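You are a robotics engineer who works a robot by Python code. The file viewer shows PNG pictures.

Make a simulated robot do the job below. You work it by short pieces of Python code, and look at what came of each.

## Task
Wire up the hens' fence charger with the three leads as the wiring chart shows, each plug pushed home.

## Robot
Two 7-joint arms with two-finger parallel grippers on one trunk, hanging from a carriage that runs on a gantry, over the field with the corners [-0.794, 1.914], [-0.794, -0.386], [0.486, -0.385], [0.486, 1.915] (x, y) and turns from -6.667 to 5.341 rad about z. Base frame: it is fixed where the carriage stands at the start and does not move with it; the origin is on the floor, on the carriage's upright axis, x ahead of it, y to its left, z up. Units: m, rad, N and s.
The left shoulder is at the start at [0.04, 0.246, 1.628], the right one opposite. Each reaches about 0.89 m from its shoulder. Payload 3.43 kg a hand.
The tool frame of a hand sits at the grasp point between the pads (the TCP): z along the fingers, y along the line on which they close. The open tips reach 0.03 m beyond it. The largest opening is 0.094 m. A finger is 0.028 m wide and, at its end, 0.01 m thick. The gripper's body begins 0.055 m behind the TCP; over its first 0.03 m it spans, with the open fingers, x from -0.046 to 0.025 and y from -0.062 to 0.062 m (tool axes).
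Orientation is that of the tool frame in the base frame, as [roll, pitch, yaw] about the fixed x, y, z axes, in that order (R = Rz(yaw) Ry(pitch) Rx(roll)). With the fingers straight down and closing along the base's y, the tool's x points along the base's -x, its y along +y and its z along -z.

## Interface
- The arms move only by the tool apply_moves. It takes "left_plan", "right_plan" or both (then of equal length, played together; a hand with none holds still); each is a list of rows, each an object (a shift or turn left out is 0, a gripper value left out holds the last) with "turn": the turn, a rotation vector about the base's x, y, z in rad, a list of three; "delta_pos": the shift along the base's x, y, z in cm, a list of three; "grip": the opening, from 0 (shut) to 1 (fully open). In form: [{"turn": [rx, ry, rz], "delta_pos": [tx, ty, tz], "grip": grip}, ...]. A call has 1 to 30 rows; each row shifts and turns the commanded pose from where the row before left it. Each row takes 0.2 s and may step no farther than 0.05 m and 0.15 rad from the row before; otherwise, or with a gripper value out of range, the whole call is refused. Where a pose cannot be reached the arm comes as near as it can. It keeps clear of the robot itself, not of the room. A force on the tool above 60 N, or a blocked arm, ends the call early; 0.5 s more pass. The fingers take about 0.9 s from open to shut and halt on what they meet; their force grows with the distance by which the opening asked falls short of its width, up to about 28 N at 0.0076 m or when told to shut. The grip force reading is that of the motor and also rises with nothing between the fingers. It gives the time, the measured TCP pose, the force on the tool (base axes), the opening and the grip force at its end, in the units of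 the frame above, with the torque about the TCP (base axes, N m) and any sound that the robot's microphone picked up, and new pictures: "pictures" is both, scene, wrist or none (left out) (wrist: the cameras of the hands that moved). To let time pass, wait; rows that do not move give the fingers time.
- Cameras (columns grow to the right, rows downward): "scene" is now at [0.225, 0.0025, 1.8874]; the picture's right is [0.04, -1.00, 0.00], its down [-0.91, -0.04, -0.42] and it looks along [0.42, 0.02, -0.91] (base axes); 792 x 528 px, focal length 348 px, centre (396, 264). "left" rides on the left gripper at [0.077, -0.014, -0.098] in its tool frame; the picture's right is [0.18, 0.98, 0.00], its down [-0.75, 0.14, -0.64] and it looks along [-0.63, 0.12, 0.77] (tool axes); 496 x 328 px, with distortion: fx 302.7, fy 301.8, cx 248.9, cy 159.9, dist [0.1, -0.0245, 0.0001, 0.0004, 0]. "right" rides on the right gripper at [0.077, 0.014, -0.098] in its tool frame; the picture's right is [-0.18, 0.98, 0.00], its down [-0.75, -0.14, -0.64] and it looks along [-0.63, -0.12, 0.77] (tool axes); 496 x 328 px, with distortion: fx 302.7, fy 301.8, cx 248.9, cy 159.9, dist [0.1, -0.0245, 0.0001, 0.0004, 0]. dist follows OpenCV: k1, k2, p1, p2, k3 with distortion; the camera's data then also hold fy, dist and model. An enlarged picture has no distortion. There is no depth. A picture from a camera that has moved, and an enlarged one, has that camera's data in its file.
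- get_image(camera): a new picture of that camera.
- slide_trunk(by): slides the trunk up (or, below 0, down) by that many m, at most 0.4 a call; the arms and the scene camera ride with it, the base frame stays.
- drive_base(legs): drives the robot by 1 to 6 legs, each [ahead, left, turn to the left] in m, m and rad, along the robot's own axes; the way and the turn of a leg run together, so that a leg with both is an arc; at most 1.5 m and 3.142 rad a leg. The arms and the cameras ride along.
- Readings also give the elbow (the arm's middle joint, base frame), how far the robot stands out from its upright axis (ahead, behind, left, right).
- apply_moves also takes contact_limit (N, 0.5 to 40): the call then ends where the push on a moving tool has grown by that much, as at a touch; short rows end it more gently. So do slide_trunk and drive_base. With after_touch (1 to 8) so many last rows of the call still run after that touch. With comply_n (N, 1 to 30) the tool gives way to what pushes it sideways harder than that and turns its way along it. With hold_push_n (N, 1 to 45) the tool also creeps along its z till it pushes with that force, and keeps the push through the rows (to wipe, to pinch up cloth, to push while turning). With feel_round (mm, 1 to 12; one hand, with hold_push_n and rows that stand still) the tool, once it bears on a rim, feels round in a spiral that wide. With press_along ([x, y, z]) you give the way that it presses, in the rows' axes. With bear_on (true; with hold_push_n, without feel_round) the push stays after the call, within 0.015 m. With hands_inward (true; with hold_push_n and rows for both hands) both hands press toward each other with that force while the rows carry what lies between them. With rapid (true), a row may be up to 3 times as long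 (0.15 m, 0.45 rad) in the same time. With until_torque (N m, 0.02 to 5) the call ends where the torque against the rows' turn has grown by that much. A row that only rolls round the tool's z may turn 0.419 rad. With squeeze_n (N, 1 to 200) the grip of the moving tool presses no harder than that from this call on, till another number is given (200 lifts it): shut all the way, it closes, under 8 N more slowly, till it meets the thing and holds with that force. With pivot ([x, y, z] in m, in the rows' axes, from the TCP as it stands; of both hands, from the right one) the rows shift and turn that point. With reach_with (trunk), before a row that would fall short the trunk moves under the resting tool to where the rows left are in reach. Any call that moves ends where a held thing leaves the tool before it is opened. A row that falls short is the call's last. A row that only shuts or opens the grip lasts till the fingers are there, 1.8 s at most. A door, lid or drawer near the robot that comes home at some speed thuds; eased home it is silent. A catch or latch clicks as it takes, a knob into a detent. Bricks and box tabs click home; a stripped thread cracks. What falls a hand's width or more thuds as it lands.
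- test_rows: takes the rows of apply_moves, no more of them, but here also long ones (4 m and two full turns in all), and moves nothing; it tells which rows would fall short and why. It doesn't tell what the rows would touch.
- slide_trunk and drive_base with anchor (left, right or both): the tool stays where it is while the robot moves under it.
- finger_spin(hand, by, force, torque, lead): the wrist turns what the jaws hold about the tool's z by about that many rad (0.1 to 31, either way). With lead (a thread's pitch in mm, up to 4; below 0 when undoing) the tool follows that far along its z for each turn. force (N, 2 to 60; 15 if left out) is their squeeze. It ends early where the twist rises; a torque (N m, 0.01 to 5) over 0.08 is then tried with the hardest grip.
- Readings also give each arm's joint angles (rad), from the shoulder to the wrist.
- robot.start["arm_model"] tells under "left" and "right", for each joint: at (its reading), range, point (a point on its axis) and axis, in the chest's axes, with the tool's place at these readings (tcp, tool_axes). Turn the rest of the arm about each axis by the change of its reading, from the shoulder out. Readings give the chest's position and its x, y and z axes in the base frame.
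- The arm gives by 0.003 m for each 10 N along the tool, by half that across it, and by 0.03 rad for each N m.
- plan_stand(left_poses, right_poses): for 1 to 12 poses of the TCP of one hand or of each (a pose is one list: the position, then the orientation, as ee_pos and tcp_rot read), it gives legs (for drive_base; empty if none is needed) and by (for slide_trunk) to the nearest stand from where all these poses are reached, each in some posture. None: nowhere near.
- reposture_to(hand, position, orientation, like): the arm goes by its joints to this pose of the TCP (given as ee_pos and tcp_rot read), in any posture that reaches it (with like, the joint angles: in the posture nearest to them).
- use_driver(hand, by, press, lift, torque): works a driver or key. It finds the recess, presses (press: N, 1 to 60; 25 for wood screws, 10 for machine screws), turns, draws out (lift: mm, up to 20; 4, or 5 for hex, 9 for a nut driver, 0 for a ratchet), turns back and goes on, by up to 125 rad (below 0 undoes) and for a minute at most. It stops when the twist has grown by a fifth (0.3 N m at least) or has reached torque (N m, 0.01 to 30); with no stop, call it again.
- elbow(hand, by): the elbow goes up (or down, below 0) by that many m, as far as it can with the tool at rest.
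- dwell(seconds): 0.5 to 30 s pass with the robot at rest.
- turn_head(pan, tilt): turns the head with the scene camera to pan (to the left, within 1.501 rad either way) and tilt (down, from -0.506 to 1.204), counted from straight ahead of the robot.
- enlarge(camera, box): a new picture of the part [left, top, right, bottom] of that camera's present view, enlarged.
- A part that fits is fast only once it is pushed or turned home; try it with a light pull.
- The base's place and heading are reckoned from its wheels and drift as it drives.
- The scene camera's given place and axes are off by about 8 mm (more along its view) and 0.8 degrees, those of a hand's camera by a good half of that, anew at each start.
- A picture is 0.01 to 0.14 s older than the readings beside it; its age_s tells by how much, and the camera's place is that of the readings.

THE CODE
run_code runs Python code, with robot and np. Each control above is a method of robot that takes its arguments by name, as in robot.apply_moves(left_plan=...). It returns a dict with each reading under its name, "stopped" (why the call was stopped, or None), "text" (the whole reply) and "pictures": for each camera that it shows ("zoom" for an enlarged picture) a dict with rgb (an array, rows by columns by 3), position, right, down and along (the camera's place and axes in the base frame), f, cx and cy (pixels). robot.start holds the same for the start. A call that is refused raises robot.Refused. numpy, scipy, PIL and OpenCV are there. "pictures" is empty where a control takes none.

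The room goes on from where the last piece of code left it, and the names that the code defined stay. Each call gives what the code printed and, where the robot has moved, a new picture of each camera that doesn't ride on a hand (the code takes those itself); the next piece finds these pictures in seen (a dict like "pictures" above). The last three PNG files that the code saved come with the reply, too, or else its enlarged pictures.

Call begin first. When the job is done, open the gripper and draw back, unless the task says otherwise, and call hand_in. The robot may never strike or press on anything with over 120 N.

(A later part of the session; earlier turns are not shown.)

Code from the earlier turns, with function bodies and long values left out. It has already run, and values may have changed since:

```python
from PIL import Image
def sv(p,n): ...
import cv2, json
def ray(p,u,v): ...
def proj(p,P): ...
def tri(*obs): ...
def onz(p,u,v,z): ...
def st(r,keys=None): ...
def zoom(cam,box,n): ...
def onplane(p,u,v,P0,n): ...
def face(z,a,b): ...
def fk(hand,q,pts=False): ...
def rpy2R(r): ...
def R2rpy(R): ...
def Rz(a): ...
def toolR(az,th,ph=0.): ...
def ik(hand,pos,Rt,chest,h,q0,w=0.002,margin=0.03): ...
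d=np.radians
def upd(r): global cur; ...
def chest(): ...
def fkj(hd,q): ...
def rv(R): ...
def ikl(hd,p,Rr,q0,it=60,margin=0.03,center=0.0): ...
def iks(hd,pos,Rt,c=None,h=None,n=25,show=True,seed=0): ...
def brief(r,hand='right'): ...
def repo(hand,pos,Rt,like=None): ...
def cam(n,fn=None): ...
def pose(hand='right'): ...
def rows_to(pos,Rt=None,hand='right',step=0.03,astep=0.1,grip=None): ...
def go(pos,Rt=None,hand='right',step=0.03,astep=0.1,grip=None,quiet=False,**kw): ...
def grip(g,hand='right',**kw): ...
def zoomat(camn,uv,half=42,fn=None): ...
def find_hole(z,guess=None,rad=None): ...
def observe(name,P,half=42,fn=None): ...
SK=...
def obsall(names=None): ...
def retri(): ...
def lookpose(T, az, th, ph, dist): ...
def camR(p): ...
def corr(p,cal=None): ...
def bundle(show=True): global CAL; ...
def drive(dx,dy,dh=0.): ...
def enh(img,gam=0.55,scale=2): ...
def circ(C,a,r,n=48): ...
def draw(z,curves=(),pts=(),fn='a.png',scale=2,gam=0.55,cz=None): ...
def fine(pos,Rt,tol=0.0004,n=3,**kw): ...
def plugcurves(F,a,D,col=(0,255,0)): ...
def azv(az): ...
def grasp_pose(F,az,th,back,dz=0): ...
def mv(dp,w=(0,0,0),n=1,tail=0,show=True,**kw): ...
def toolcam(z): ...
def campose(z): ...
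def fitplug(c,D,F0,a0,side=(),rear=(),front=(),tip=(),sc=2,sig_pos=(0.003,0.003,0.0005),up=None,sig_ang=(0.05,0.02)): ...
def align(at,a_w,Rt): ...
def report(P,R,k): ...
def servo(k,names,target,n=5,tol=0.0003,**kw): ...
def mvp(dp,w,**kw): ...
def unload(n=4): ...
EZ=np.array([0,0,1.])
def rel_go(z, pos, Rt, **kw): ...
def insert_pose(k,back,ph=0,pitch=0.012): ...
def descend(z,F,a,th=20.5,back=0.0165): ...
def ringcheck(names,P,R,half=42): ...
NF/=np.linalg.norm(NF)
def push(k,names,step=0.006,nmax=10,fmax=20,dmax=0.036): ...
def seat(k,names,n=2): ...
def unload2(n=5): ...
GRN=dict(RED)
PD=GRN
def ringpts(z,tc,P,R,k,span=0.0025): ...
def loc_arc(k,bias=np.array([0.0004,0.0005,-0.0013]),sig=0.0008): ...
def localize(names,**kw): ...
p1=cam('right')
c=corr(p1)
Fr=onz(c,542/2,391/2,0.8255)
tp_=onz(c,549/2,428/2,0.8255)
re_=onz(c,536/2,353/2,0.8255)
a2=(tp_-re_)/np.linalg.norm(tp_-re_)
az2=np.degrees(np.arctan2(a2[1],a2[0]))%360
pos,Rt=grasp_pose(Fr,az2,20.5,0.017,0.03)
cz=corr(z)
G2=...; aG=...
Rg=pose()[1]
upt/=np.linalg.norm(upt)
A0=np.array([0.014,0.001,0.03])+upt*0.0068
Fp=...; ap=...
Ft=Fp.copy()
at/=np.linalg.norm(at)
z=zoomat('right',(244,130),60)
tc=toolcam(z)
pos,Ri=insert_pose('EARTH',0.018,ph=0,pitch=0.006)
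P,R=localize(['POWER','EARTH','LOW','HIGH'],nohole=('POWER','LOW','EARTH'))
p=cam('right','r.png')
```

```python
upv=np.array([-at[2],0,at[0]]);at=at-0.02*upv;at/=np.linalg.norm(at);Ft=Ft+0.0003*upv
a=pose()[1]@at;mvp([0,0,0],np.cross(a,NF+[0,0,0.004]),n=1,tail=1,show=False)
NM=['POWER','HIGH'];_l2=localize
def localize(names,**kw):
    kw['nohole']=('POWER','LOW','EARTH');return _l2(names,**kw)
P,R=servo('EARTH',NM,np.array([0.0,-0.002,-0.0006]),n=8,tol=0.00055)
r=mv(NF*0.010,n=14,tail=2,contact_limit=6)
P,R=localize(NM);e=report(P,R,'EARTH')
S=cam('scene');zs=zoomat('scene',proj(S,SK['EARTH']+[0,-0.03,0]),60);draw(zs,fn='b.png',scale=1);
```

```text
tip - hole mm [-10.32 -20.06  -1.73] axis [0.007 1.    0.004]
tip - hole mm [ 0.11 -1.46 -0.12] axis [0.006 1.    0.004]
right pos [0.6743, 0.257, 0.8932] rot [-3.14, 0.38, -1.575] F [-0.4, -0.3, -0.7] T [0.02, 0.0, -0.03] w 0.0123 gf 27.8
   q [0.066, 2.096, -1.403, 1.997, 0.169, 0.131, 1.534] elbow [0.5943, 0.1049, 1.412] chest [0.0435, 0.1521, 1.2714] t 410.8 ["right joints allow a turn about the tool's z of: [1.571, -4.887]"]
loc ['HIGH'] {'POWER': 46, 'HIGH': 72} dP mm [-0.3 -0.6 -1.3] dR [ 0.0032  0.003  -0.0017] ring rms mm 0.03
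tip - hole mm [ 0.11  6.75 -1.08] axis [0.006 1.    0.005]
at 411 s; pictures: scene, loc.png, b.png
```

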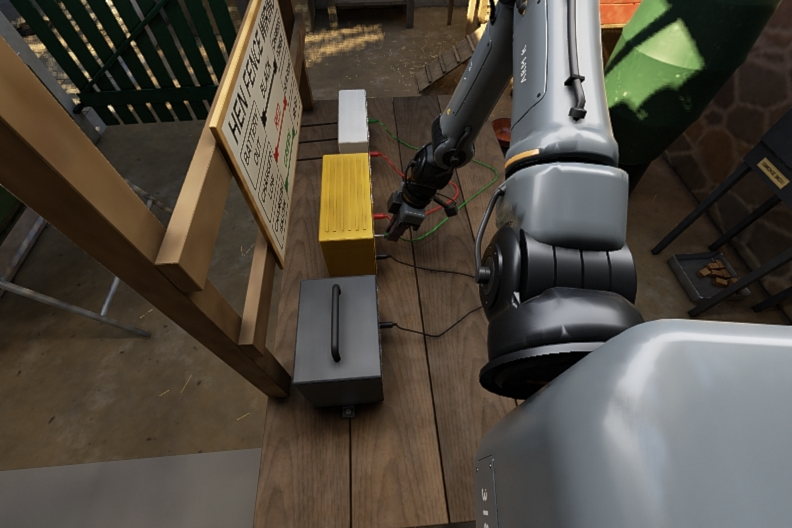

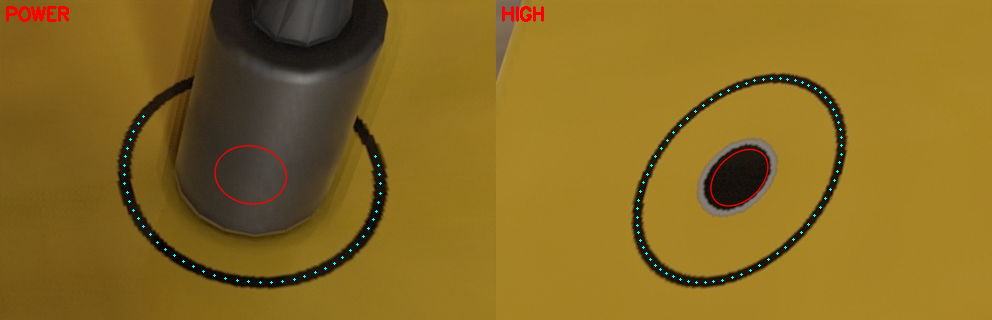

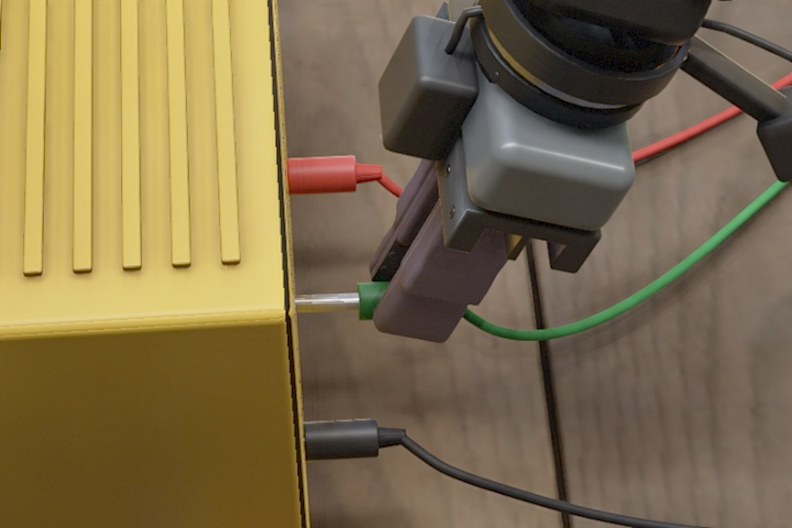

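```python
P,R=push('EARTH',NM)
seat('EARTH',NM)
zs=zoomat('scene',proj(S,SK['EARTH']+[0,-0.02,0]),55);draw(zs,fn='b.png',scale=1)
z=zoomat('right',(244,130),60);tc=toolcam(z);draw(z,plugcurves(Ft,at,PD),cz=tc,fn='a.png',gam=0.5);
```

```text
0 tip [-0.1 10.4 -1.8] axis [ 0.003  1.    -0.001] F [-1.0, -5.3, 1.7] T [-0.11, 0.01, 0.06] w 0.0123 []
1 tip [-0.1 13.8 -1.8] axis [-0.002  1.    -0.006] F [0.4, -7.5, 0.8] T [-0.21, -0.02, -0.06] w 0.0123 []
2 tip [-0.1 17.3 -1.5] axis [-0.     1.     0.005] F [-0.7, -11.0, 4.8] T [-0.22, 0.05, 0.09] w 0.0123 []
3 tip [-0.1 18.2 -2.1] axis [ 0.002  1.    -0.006] F [-0.3, -18.0, 5.2] T [-0.4, 0.03, -0.02] w 0.0124 []
4 tip [-0.2 28.4 -1.6] axis [-0.008  1.     0.008] F [-3.3, -12.5, 4.3] T [-0.28, 0.08, 0.04] w 0.0123 []
5 tip [-0.1 31.8 -1.3] axis [0.003 1.    0.004] F [-0.5, -15.2, -0.7] T [-0.4, 0.04, 0.06] w 0.0123 ['heard: snap']
seat tip [-0.1 31.9 -1.6] F [0.2, -18.6, 2.7] []
seat tip [-0.1 32.6 -2.2] F [1.2, -22.5, -0.6] []
at 426 s; pictures: scene, loc.png, b.png, a.png
```

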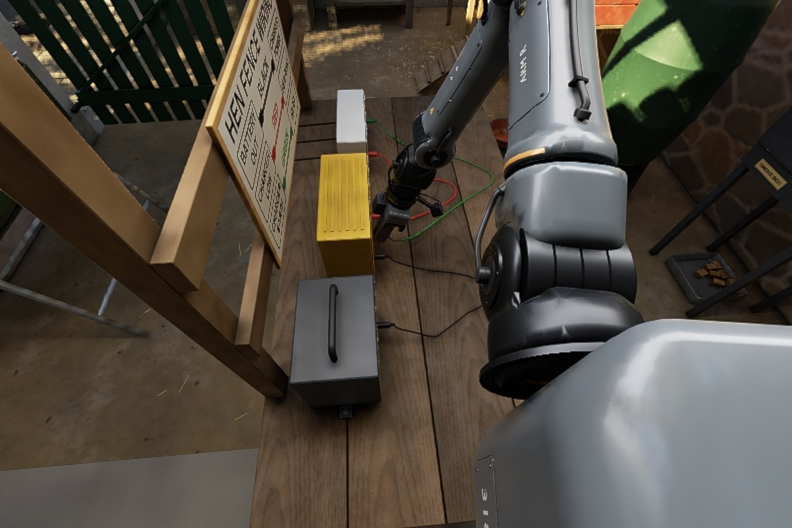

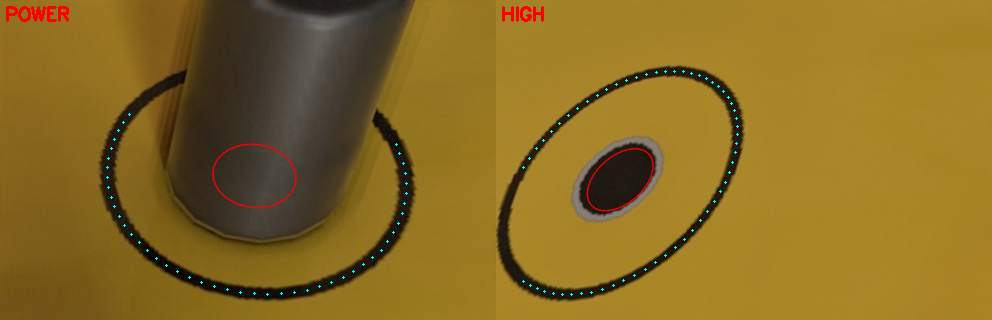

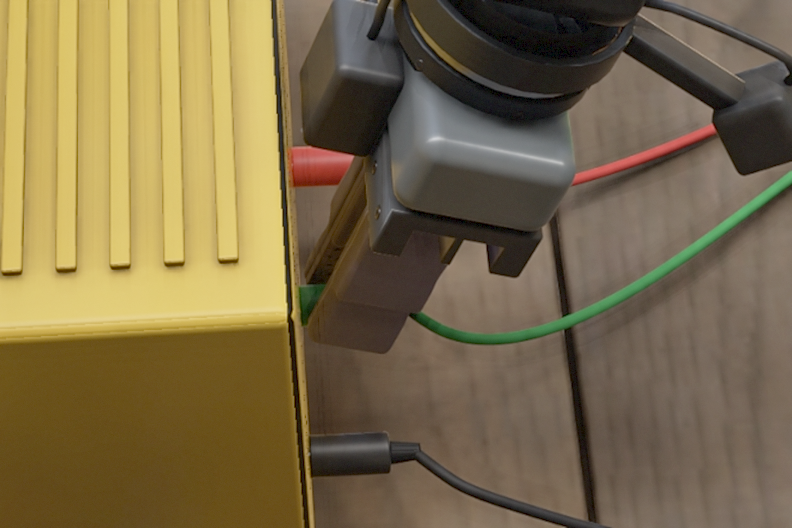

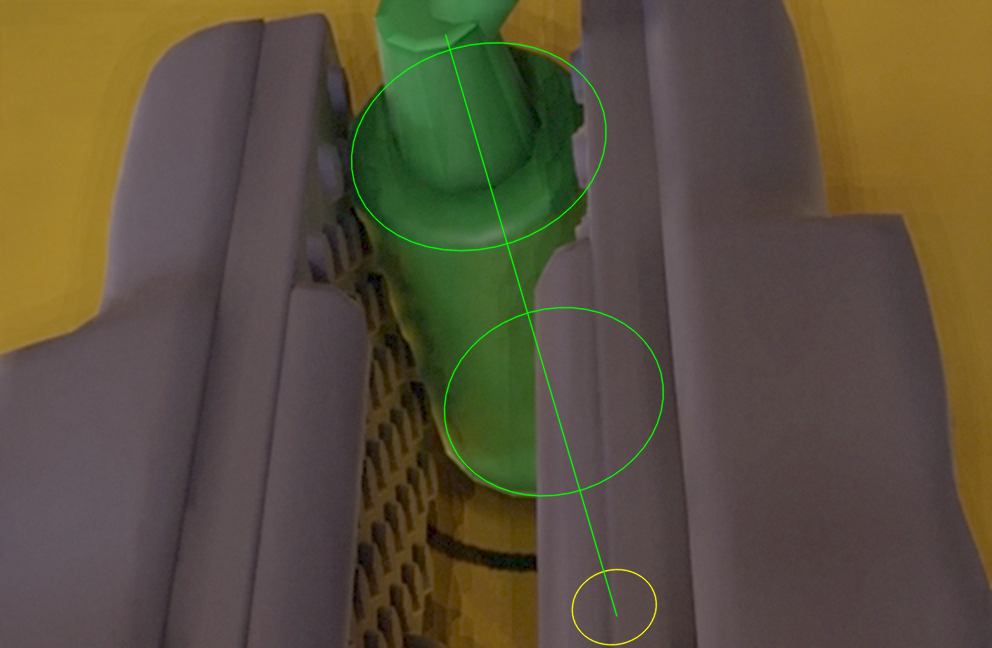

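```python
unload2()
P,R=localize(NM);e=report(P,R,'EARTH')
grip(0.3)
P0,R0=pose();mv(-R0[:,2]*0.055,n=6)
p=cam('right','r.png');z=zoomat('right',proj(corr(p),SK['EARTH']+[0,-0.012,0]),50);draw(z,fn='a.png')
zs=zoomat('scene',proj(S,SK['EARTH']+[0,-0.02,0]),55);draw(zs,fn='b.png',scale=1);
```

```text
F [2.4, -4.4, -5.7] [-0.22, -0.02, -0.06] [0.    1.    0.008]
F [2.1, -3.1, -2.7] [-0.13, 0.03, -0.03] [-0.003  1.     0.004]
F [1.2, -2.2, -2.6] [-0.1, 0.01, -0.02] [-0.003  1.     0.001]
loc ['HIGH'] {'POWER': 44, 'HIGH': 58} dP mm [-1.  -1.2 -0.7] dR [ 0.0025  0.0024 -0.0007] ring rms mm 0.03
tip - hole mm [-0.25 32.66 -1.23] axis [-0.002  1.     0.004]
right pos [0.6752, 0.2849, 0.8957] rot [-3.14, 0.379, -1.567] F [-0.3, -0.4, 0.4] T [-0.03, 0.0, -0.04] w 0.0285 gf 0.1
   q [0.073, 2.077, -1.316, 1.988, 0.086, 0.119, 1.559] elbow [0.5996, 0.1094, 1.4075] chest [0.0441, 0.151, 1.2722] t 430.7 ["right joints allow a turn about the tool's z of: [1.571, -4.887]"]
right pos [0.6755, 0.2631, 0.945] rot [-3.14, 0.379, -1.567] F [0.1, -0.5, 0.1] T [0.01, -0.02, 0.0] w 0.0285 gf 0.0
   q [0.087, 2.241, -1.377, 2.07, 0.143, 0.197, 1.573] elbow [0.5758, 0.1047, 1.4584] chest [0.0456, 0.1514, 1.2705] t 432.3 ["right joints allow a turn about the tool's z of: [1.571, -4.887]"]
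at 432 s; pictures: scene, r.png, a.png, b.png
```

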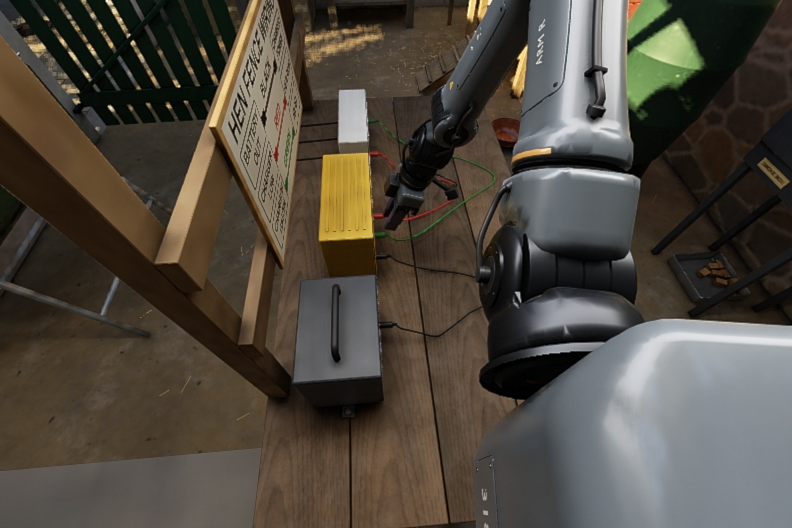

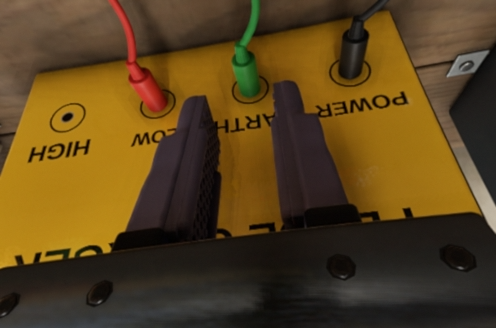

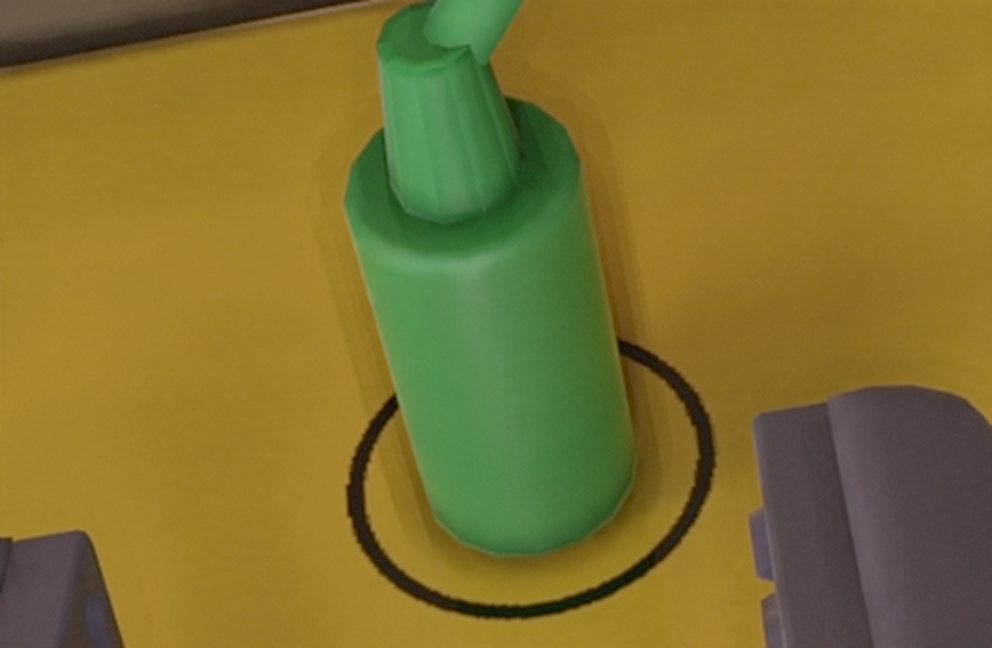

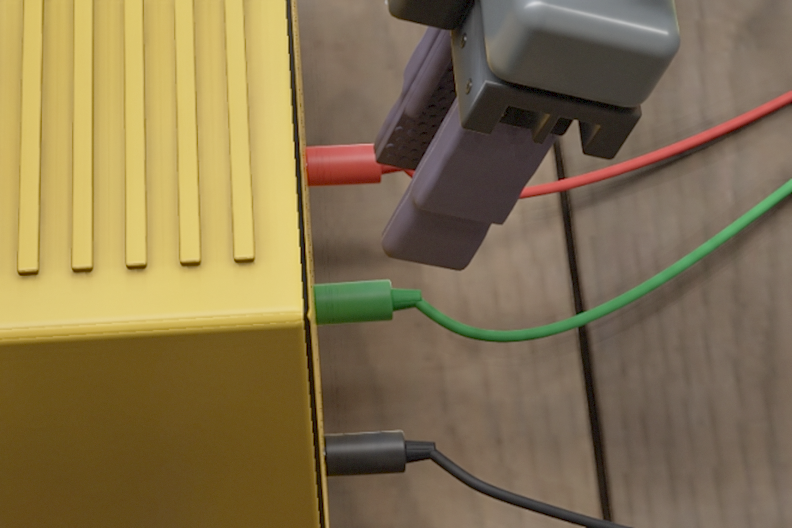

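```python
go([0.70,0.15,1.02],toolR(d(90),d(15)),quiet=True)
r=upd(robot.slide_trunk(by=0.08))
go([0.72,-0.02,1.12],toolR(d(90),d(10)),grip=1.0)
r=upd(robot.dwell(seconds=4));brief(r);print(r['left_ee_pos'],r['left_gripper_width'])
S=cam('scene');ims=[]
for k in ('OUT','POWER','EARTH','LOW','HEN','ROD'):
    zs=zoomat('scene',proj(S,SK[k]+[0,-0.02,0]),40)
    uv=proj(zs,SK[k]+[0,-0.018,0]);u=int(np.clip(uv[0],130,660));v=int(np.clip(uv[1],90,438))
    im=enh(zs['rgb'][v-90:v+90,u-130:u+130],0.5,2);cv2.putText(im,k,(5,30),0,1,(255,0,0),2);ims.append(im)
Image.fromarray(np.vstack([np.hstack(ims[:3]),np.hstack(ims[3:])])).save('a.png')
p=cam('right','r.png')
```

```text
right pos [0.6962, 0.1494, 1.0221] rot [3.14, 0.266, -1.569] F [-0.5, 0.5, 0.4] T [-0.02, 0.01, 0.01] w 0.0285 gf 0.1
   q [0.091, 2.489, -1.62, 2.066, 0.222, 0.463, 1.48] elbow [0.5188, 0.0976, 1.5187] chest [0.0447, 0.151, 1.2697] t 433.8 ["right joints allow a turn about the tool's z of: [1.745, -4.712]"]
   err 0.0044 None
right pos [0.7189, -0.019, 1.1214] rot [3.14, 0.177, -1.567] F [-0.6, -0.2, -0.9] T [-0.01, 0.03, 0.02] w 0.0937 gf 0.0
   q [0.199, 2.447, -2.032, 1.827, 0.33, 0.665, 1.262] elbow [0.5201, 0.0557, 1.5877] chest [0.045, 0.1509, 1.3509] t 437.0 ["right joints allow a turn about the tool's z of: [1.92, -4.712]"]
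   err 0.002 None
right pos [0.7189, -0.0191, 1.1214] rot [3.14, 0.175, -1.567] F [-0.8, 0.4, -0.4] T [0.03, -0.03, -0.03] w 0.0937 gf 0.1
   q [0.197, 2.447, -2.03, 1.827, 0.328, 0.663, 1.262] elbow [0.5201, 0.0557, 1.5877] chest [0.045, 0.1508, 1.3509] t 441.0 []
[-0.0992, 0.4388, 0.9183] 0.0942
at 441 s; pictures: scene, a.png, r.png
```

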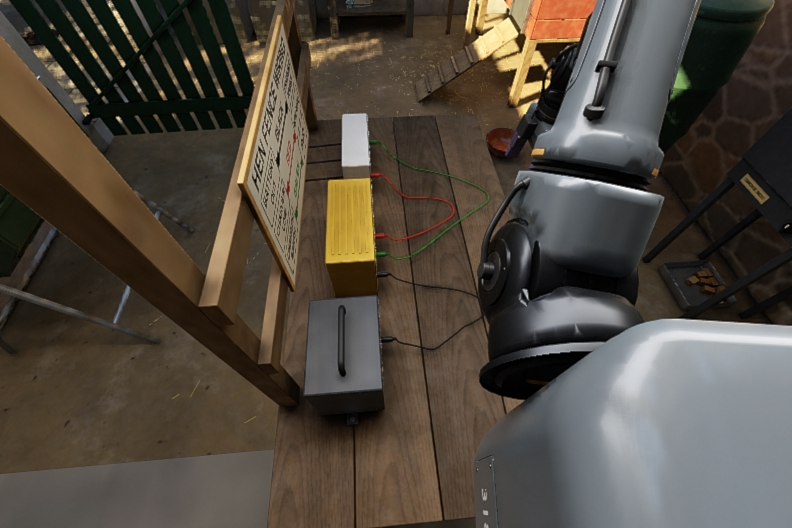

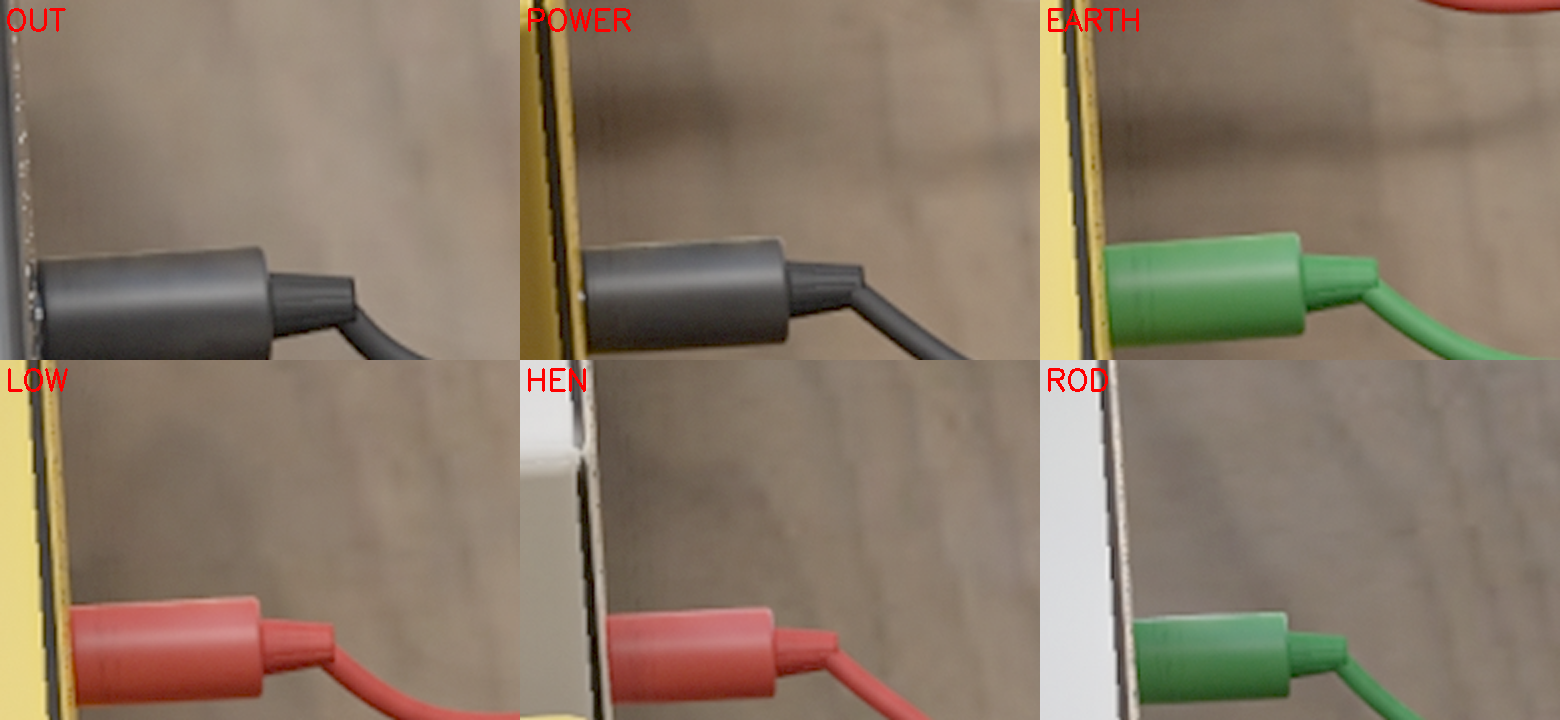

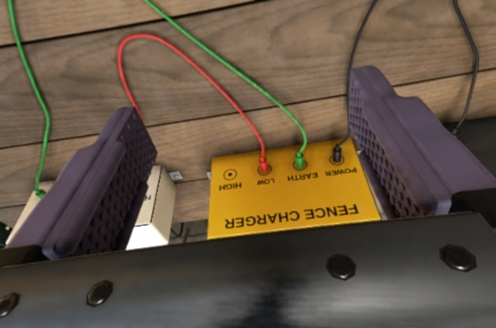

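Request:
hand_in()

```text
Handed in.
```

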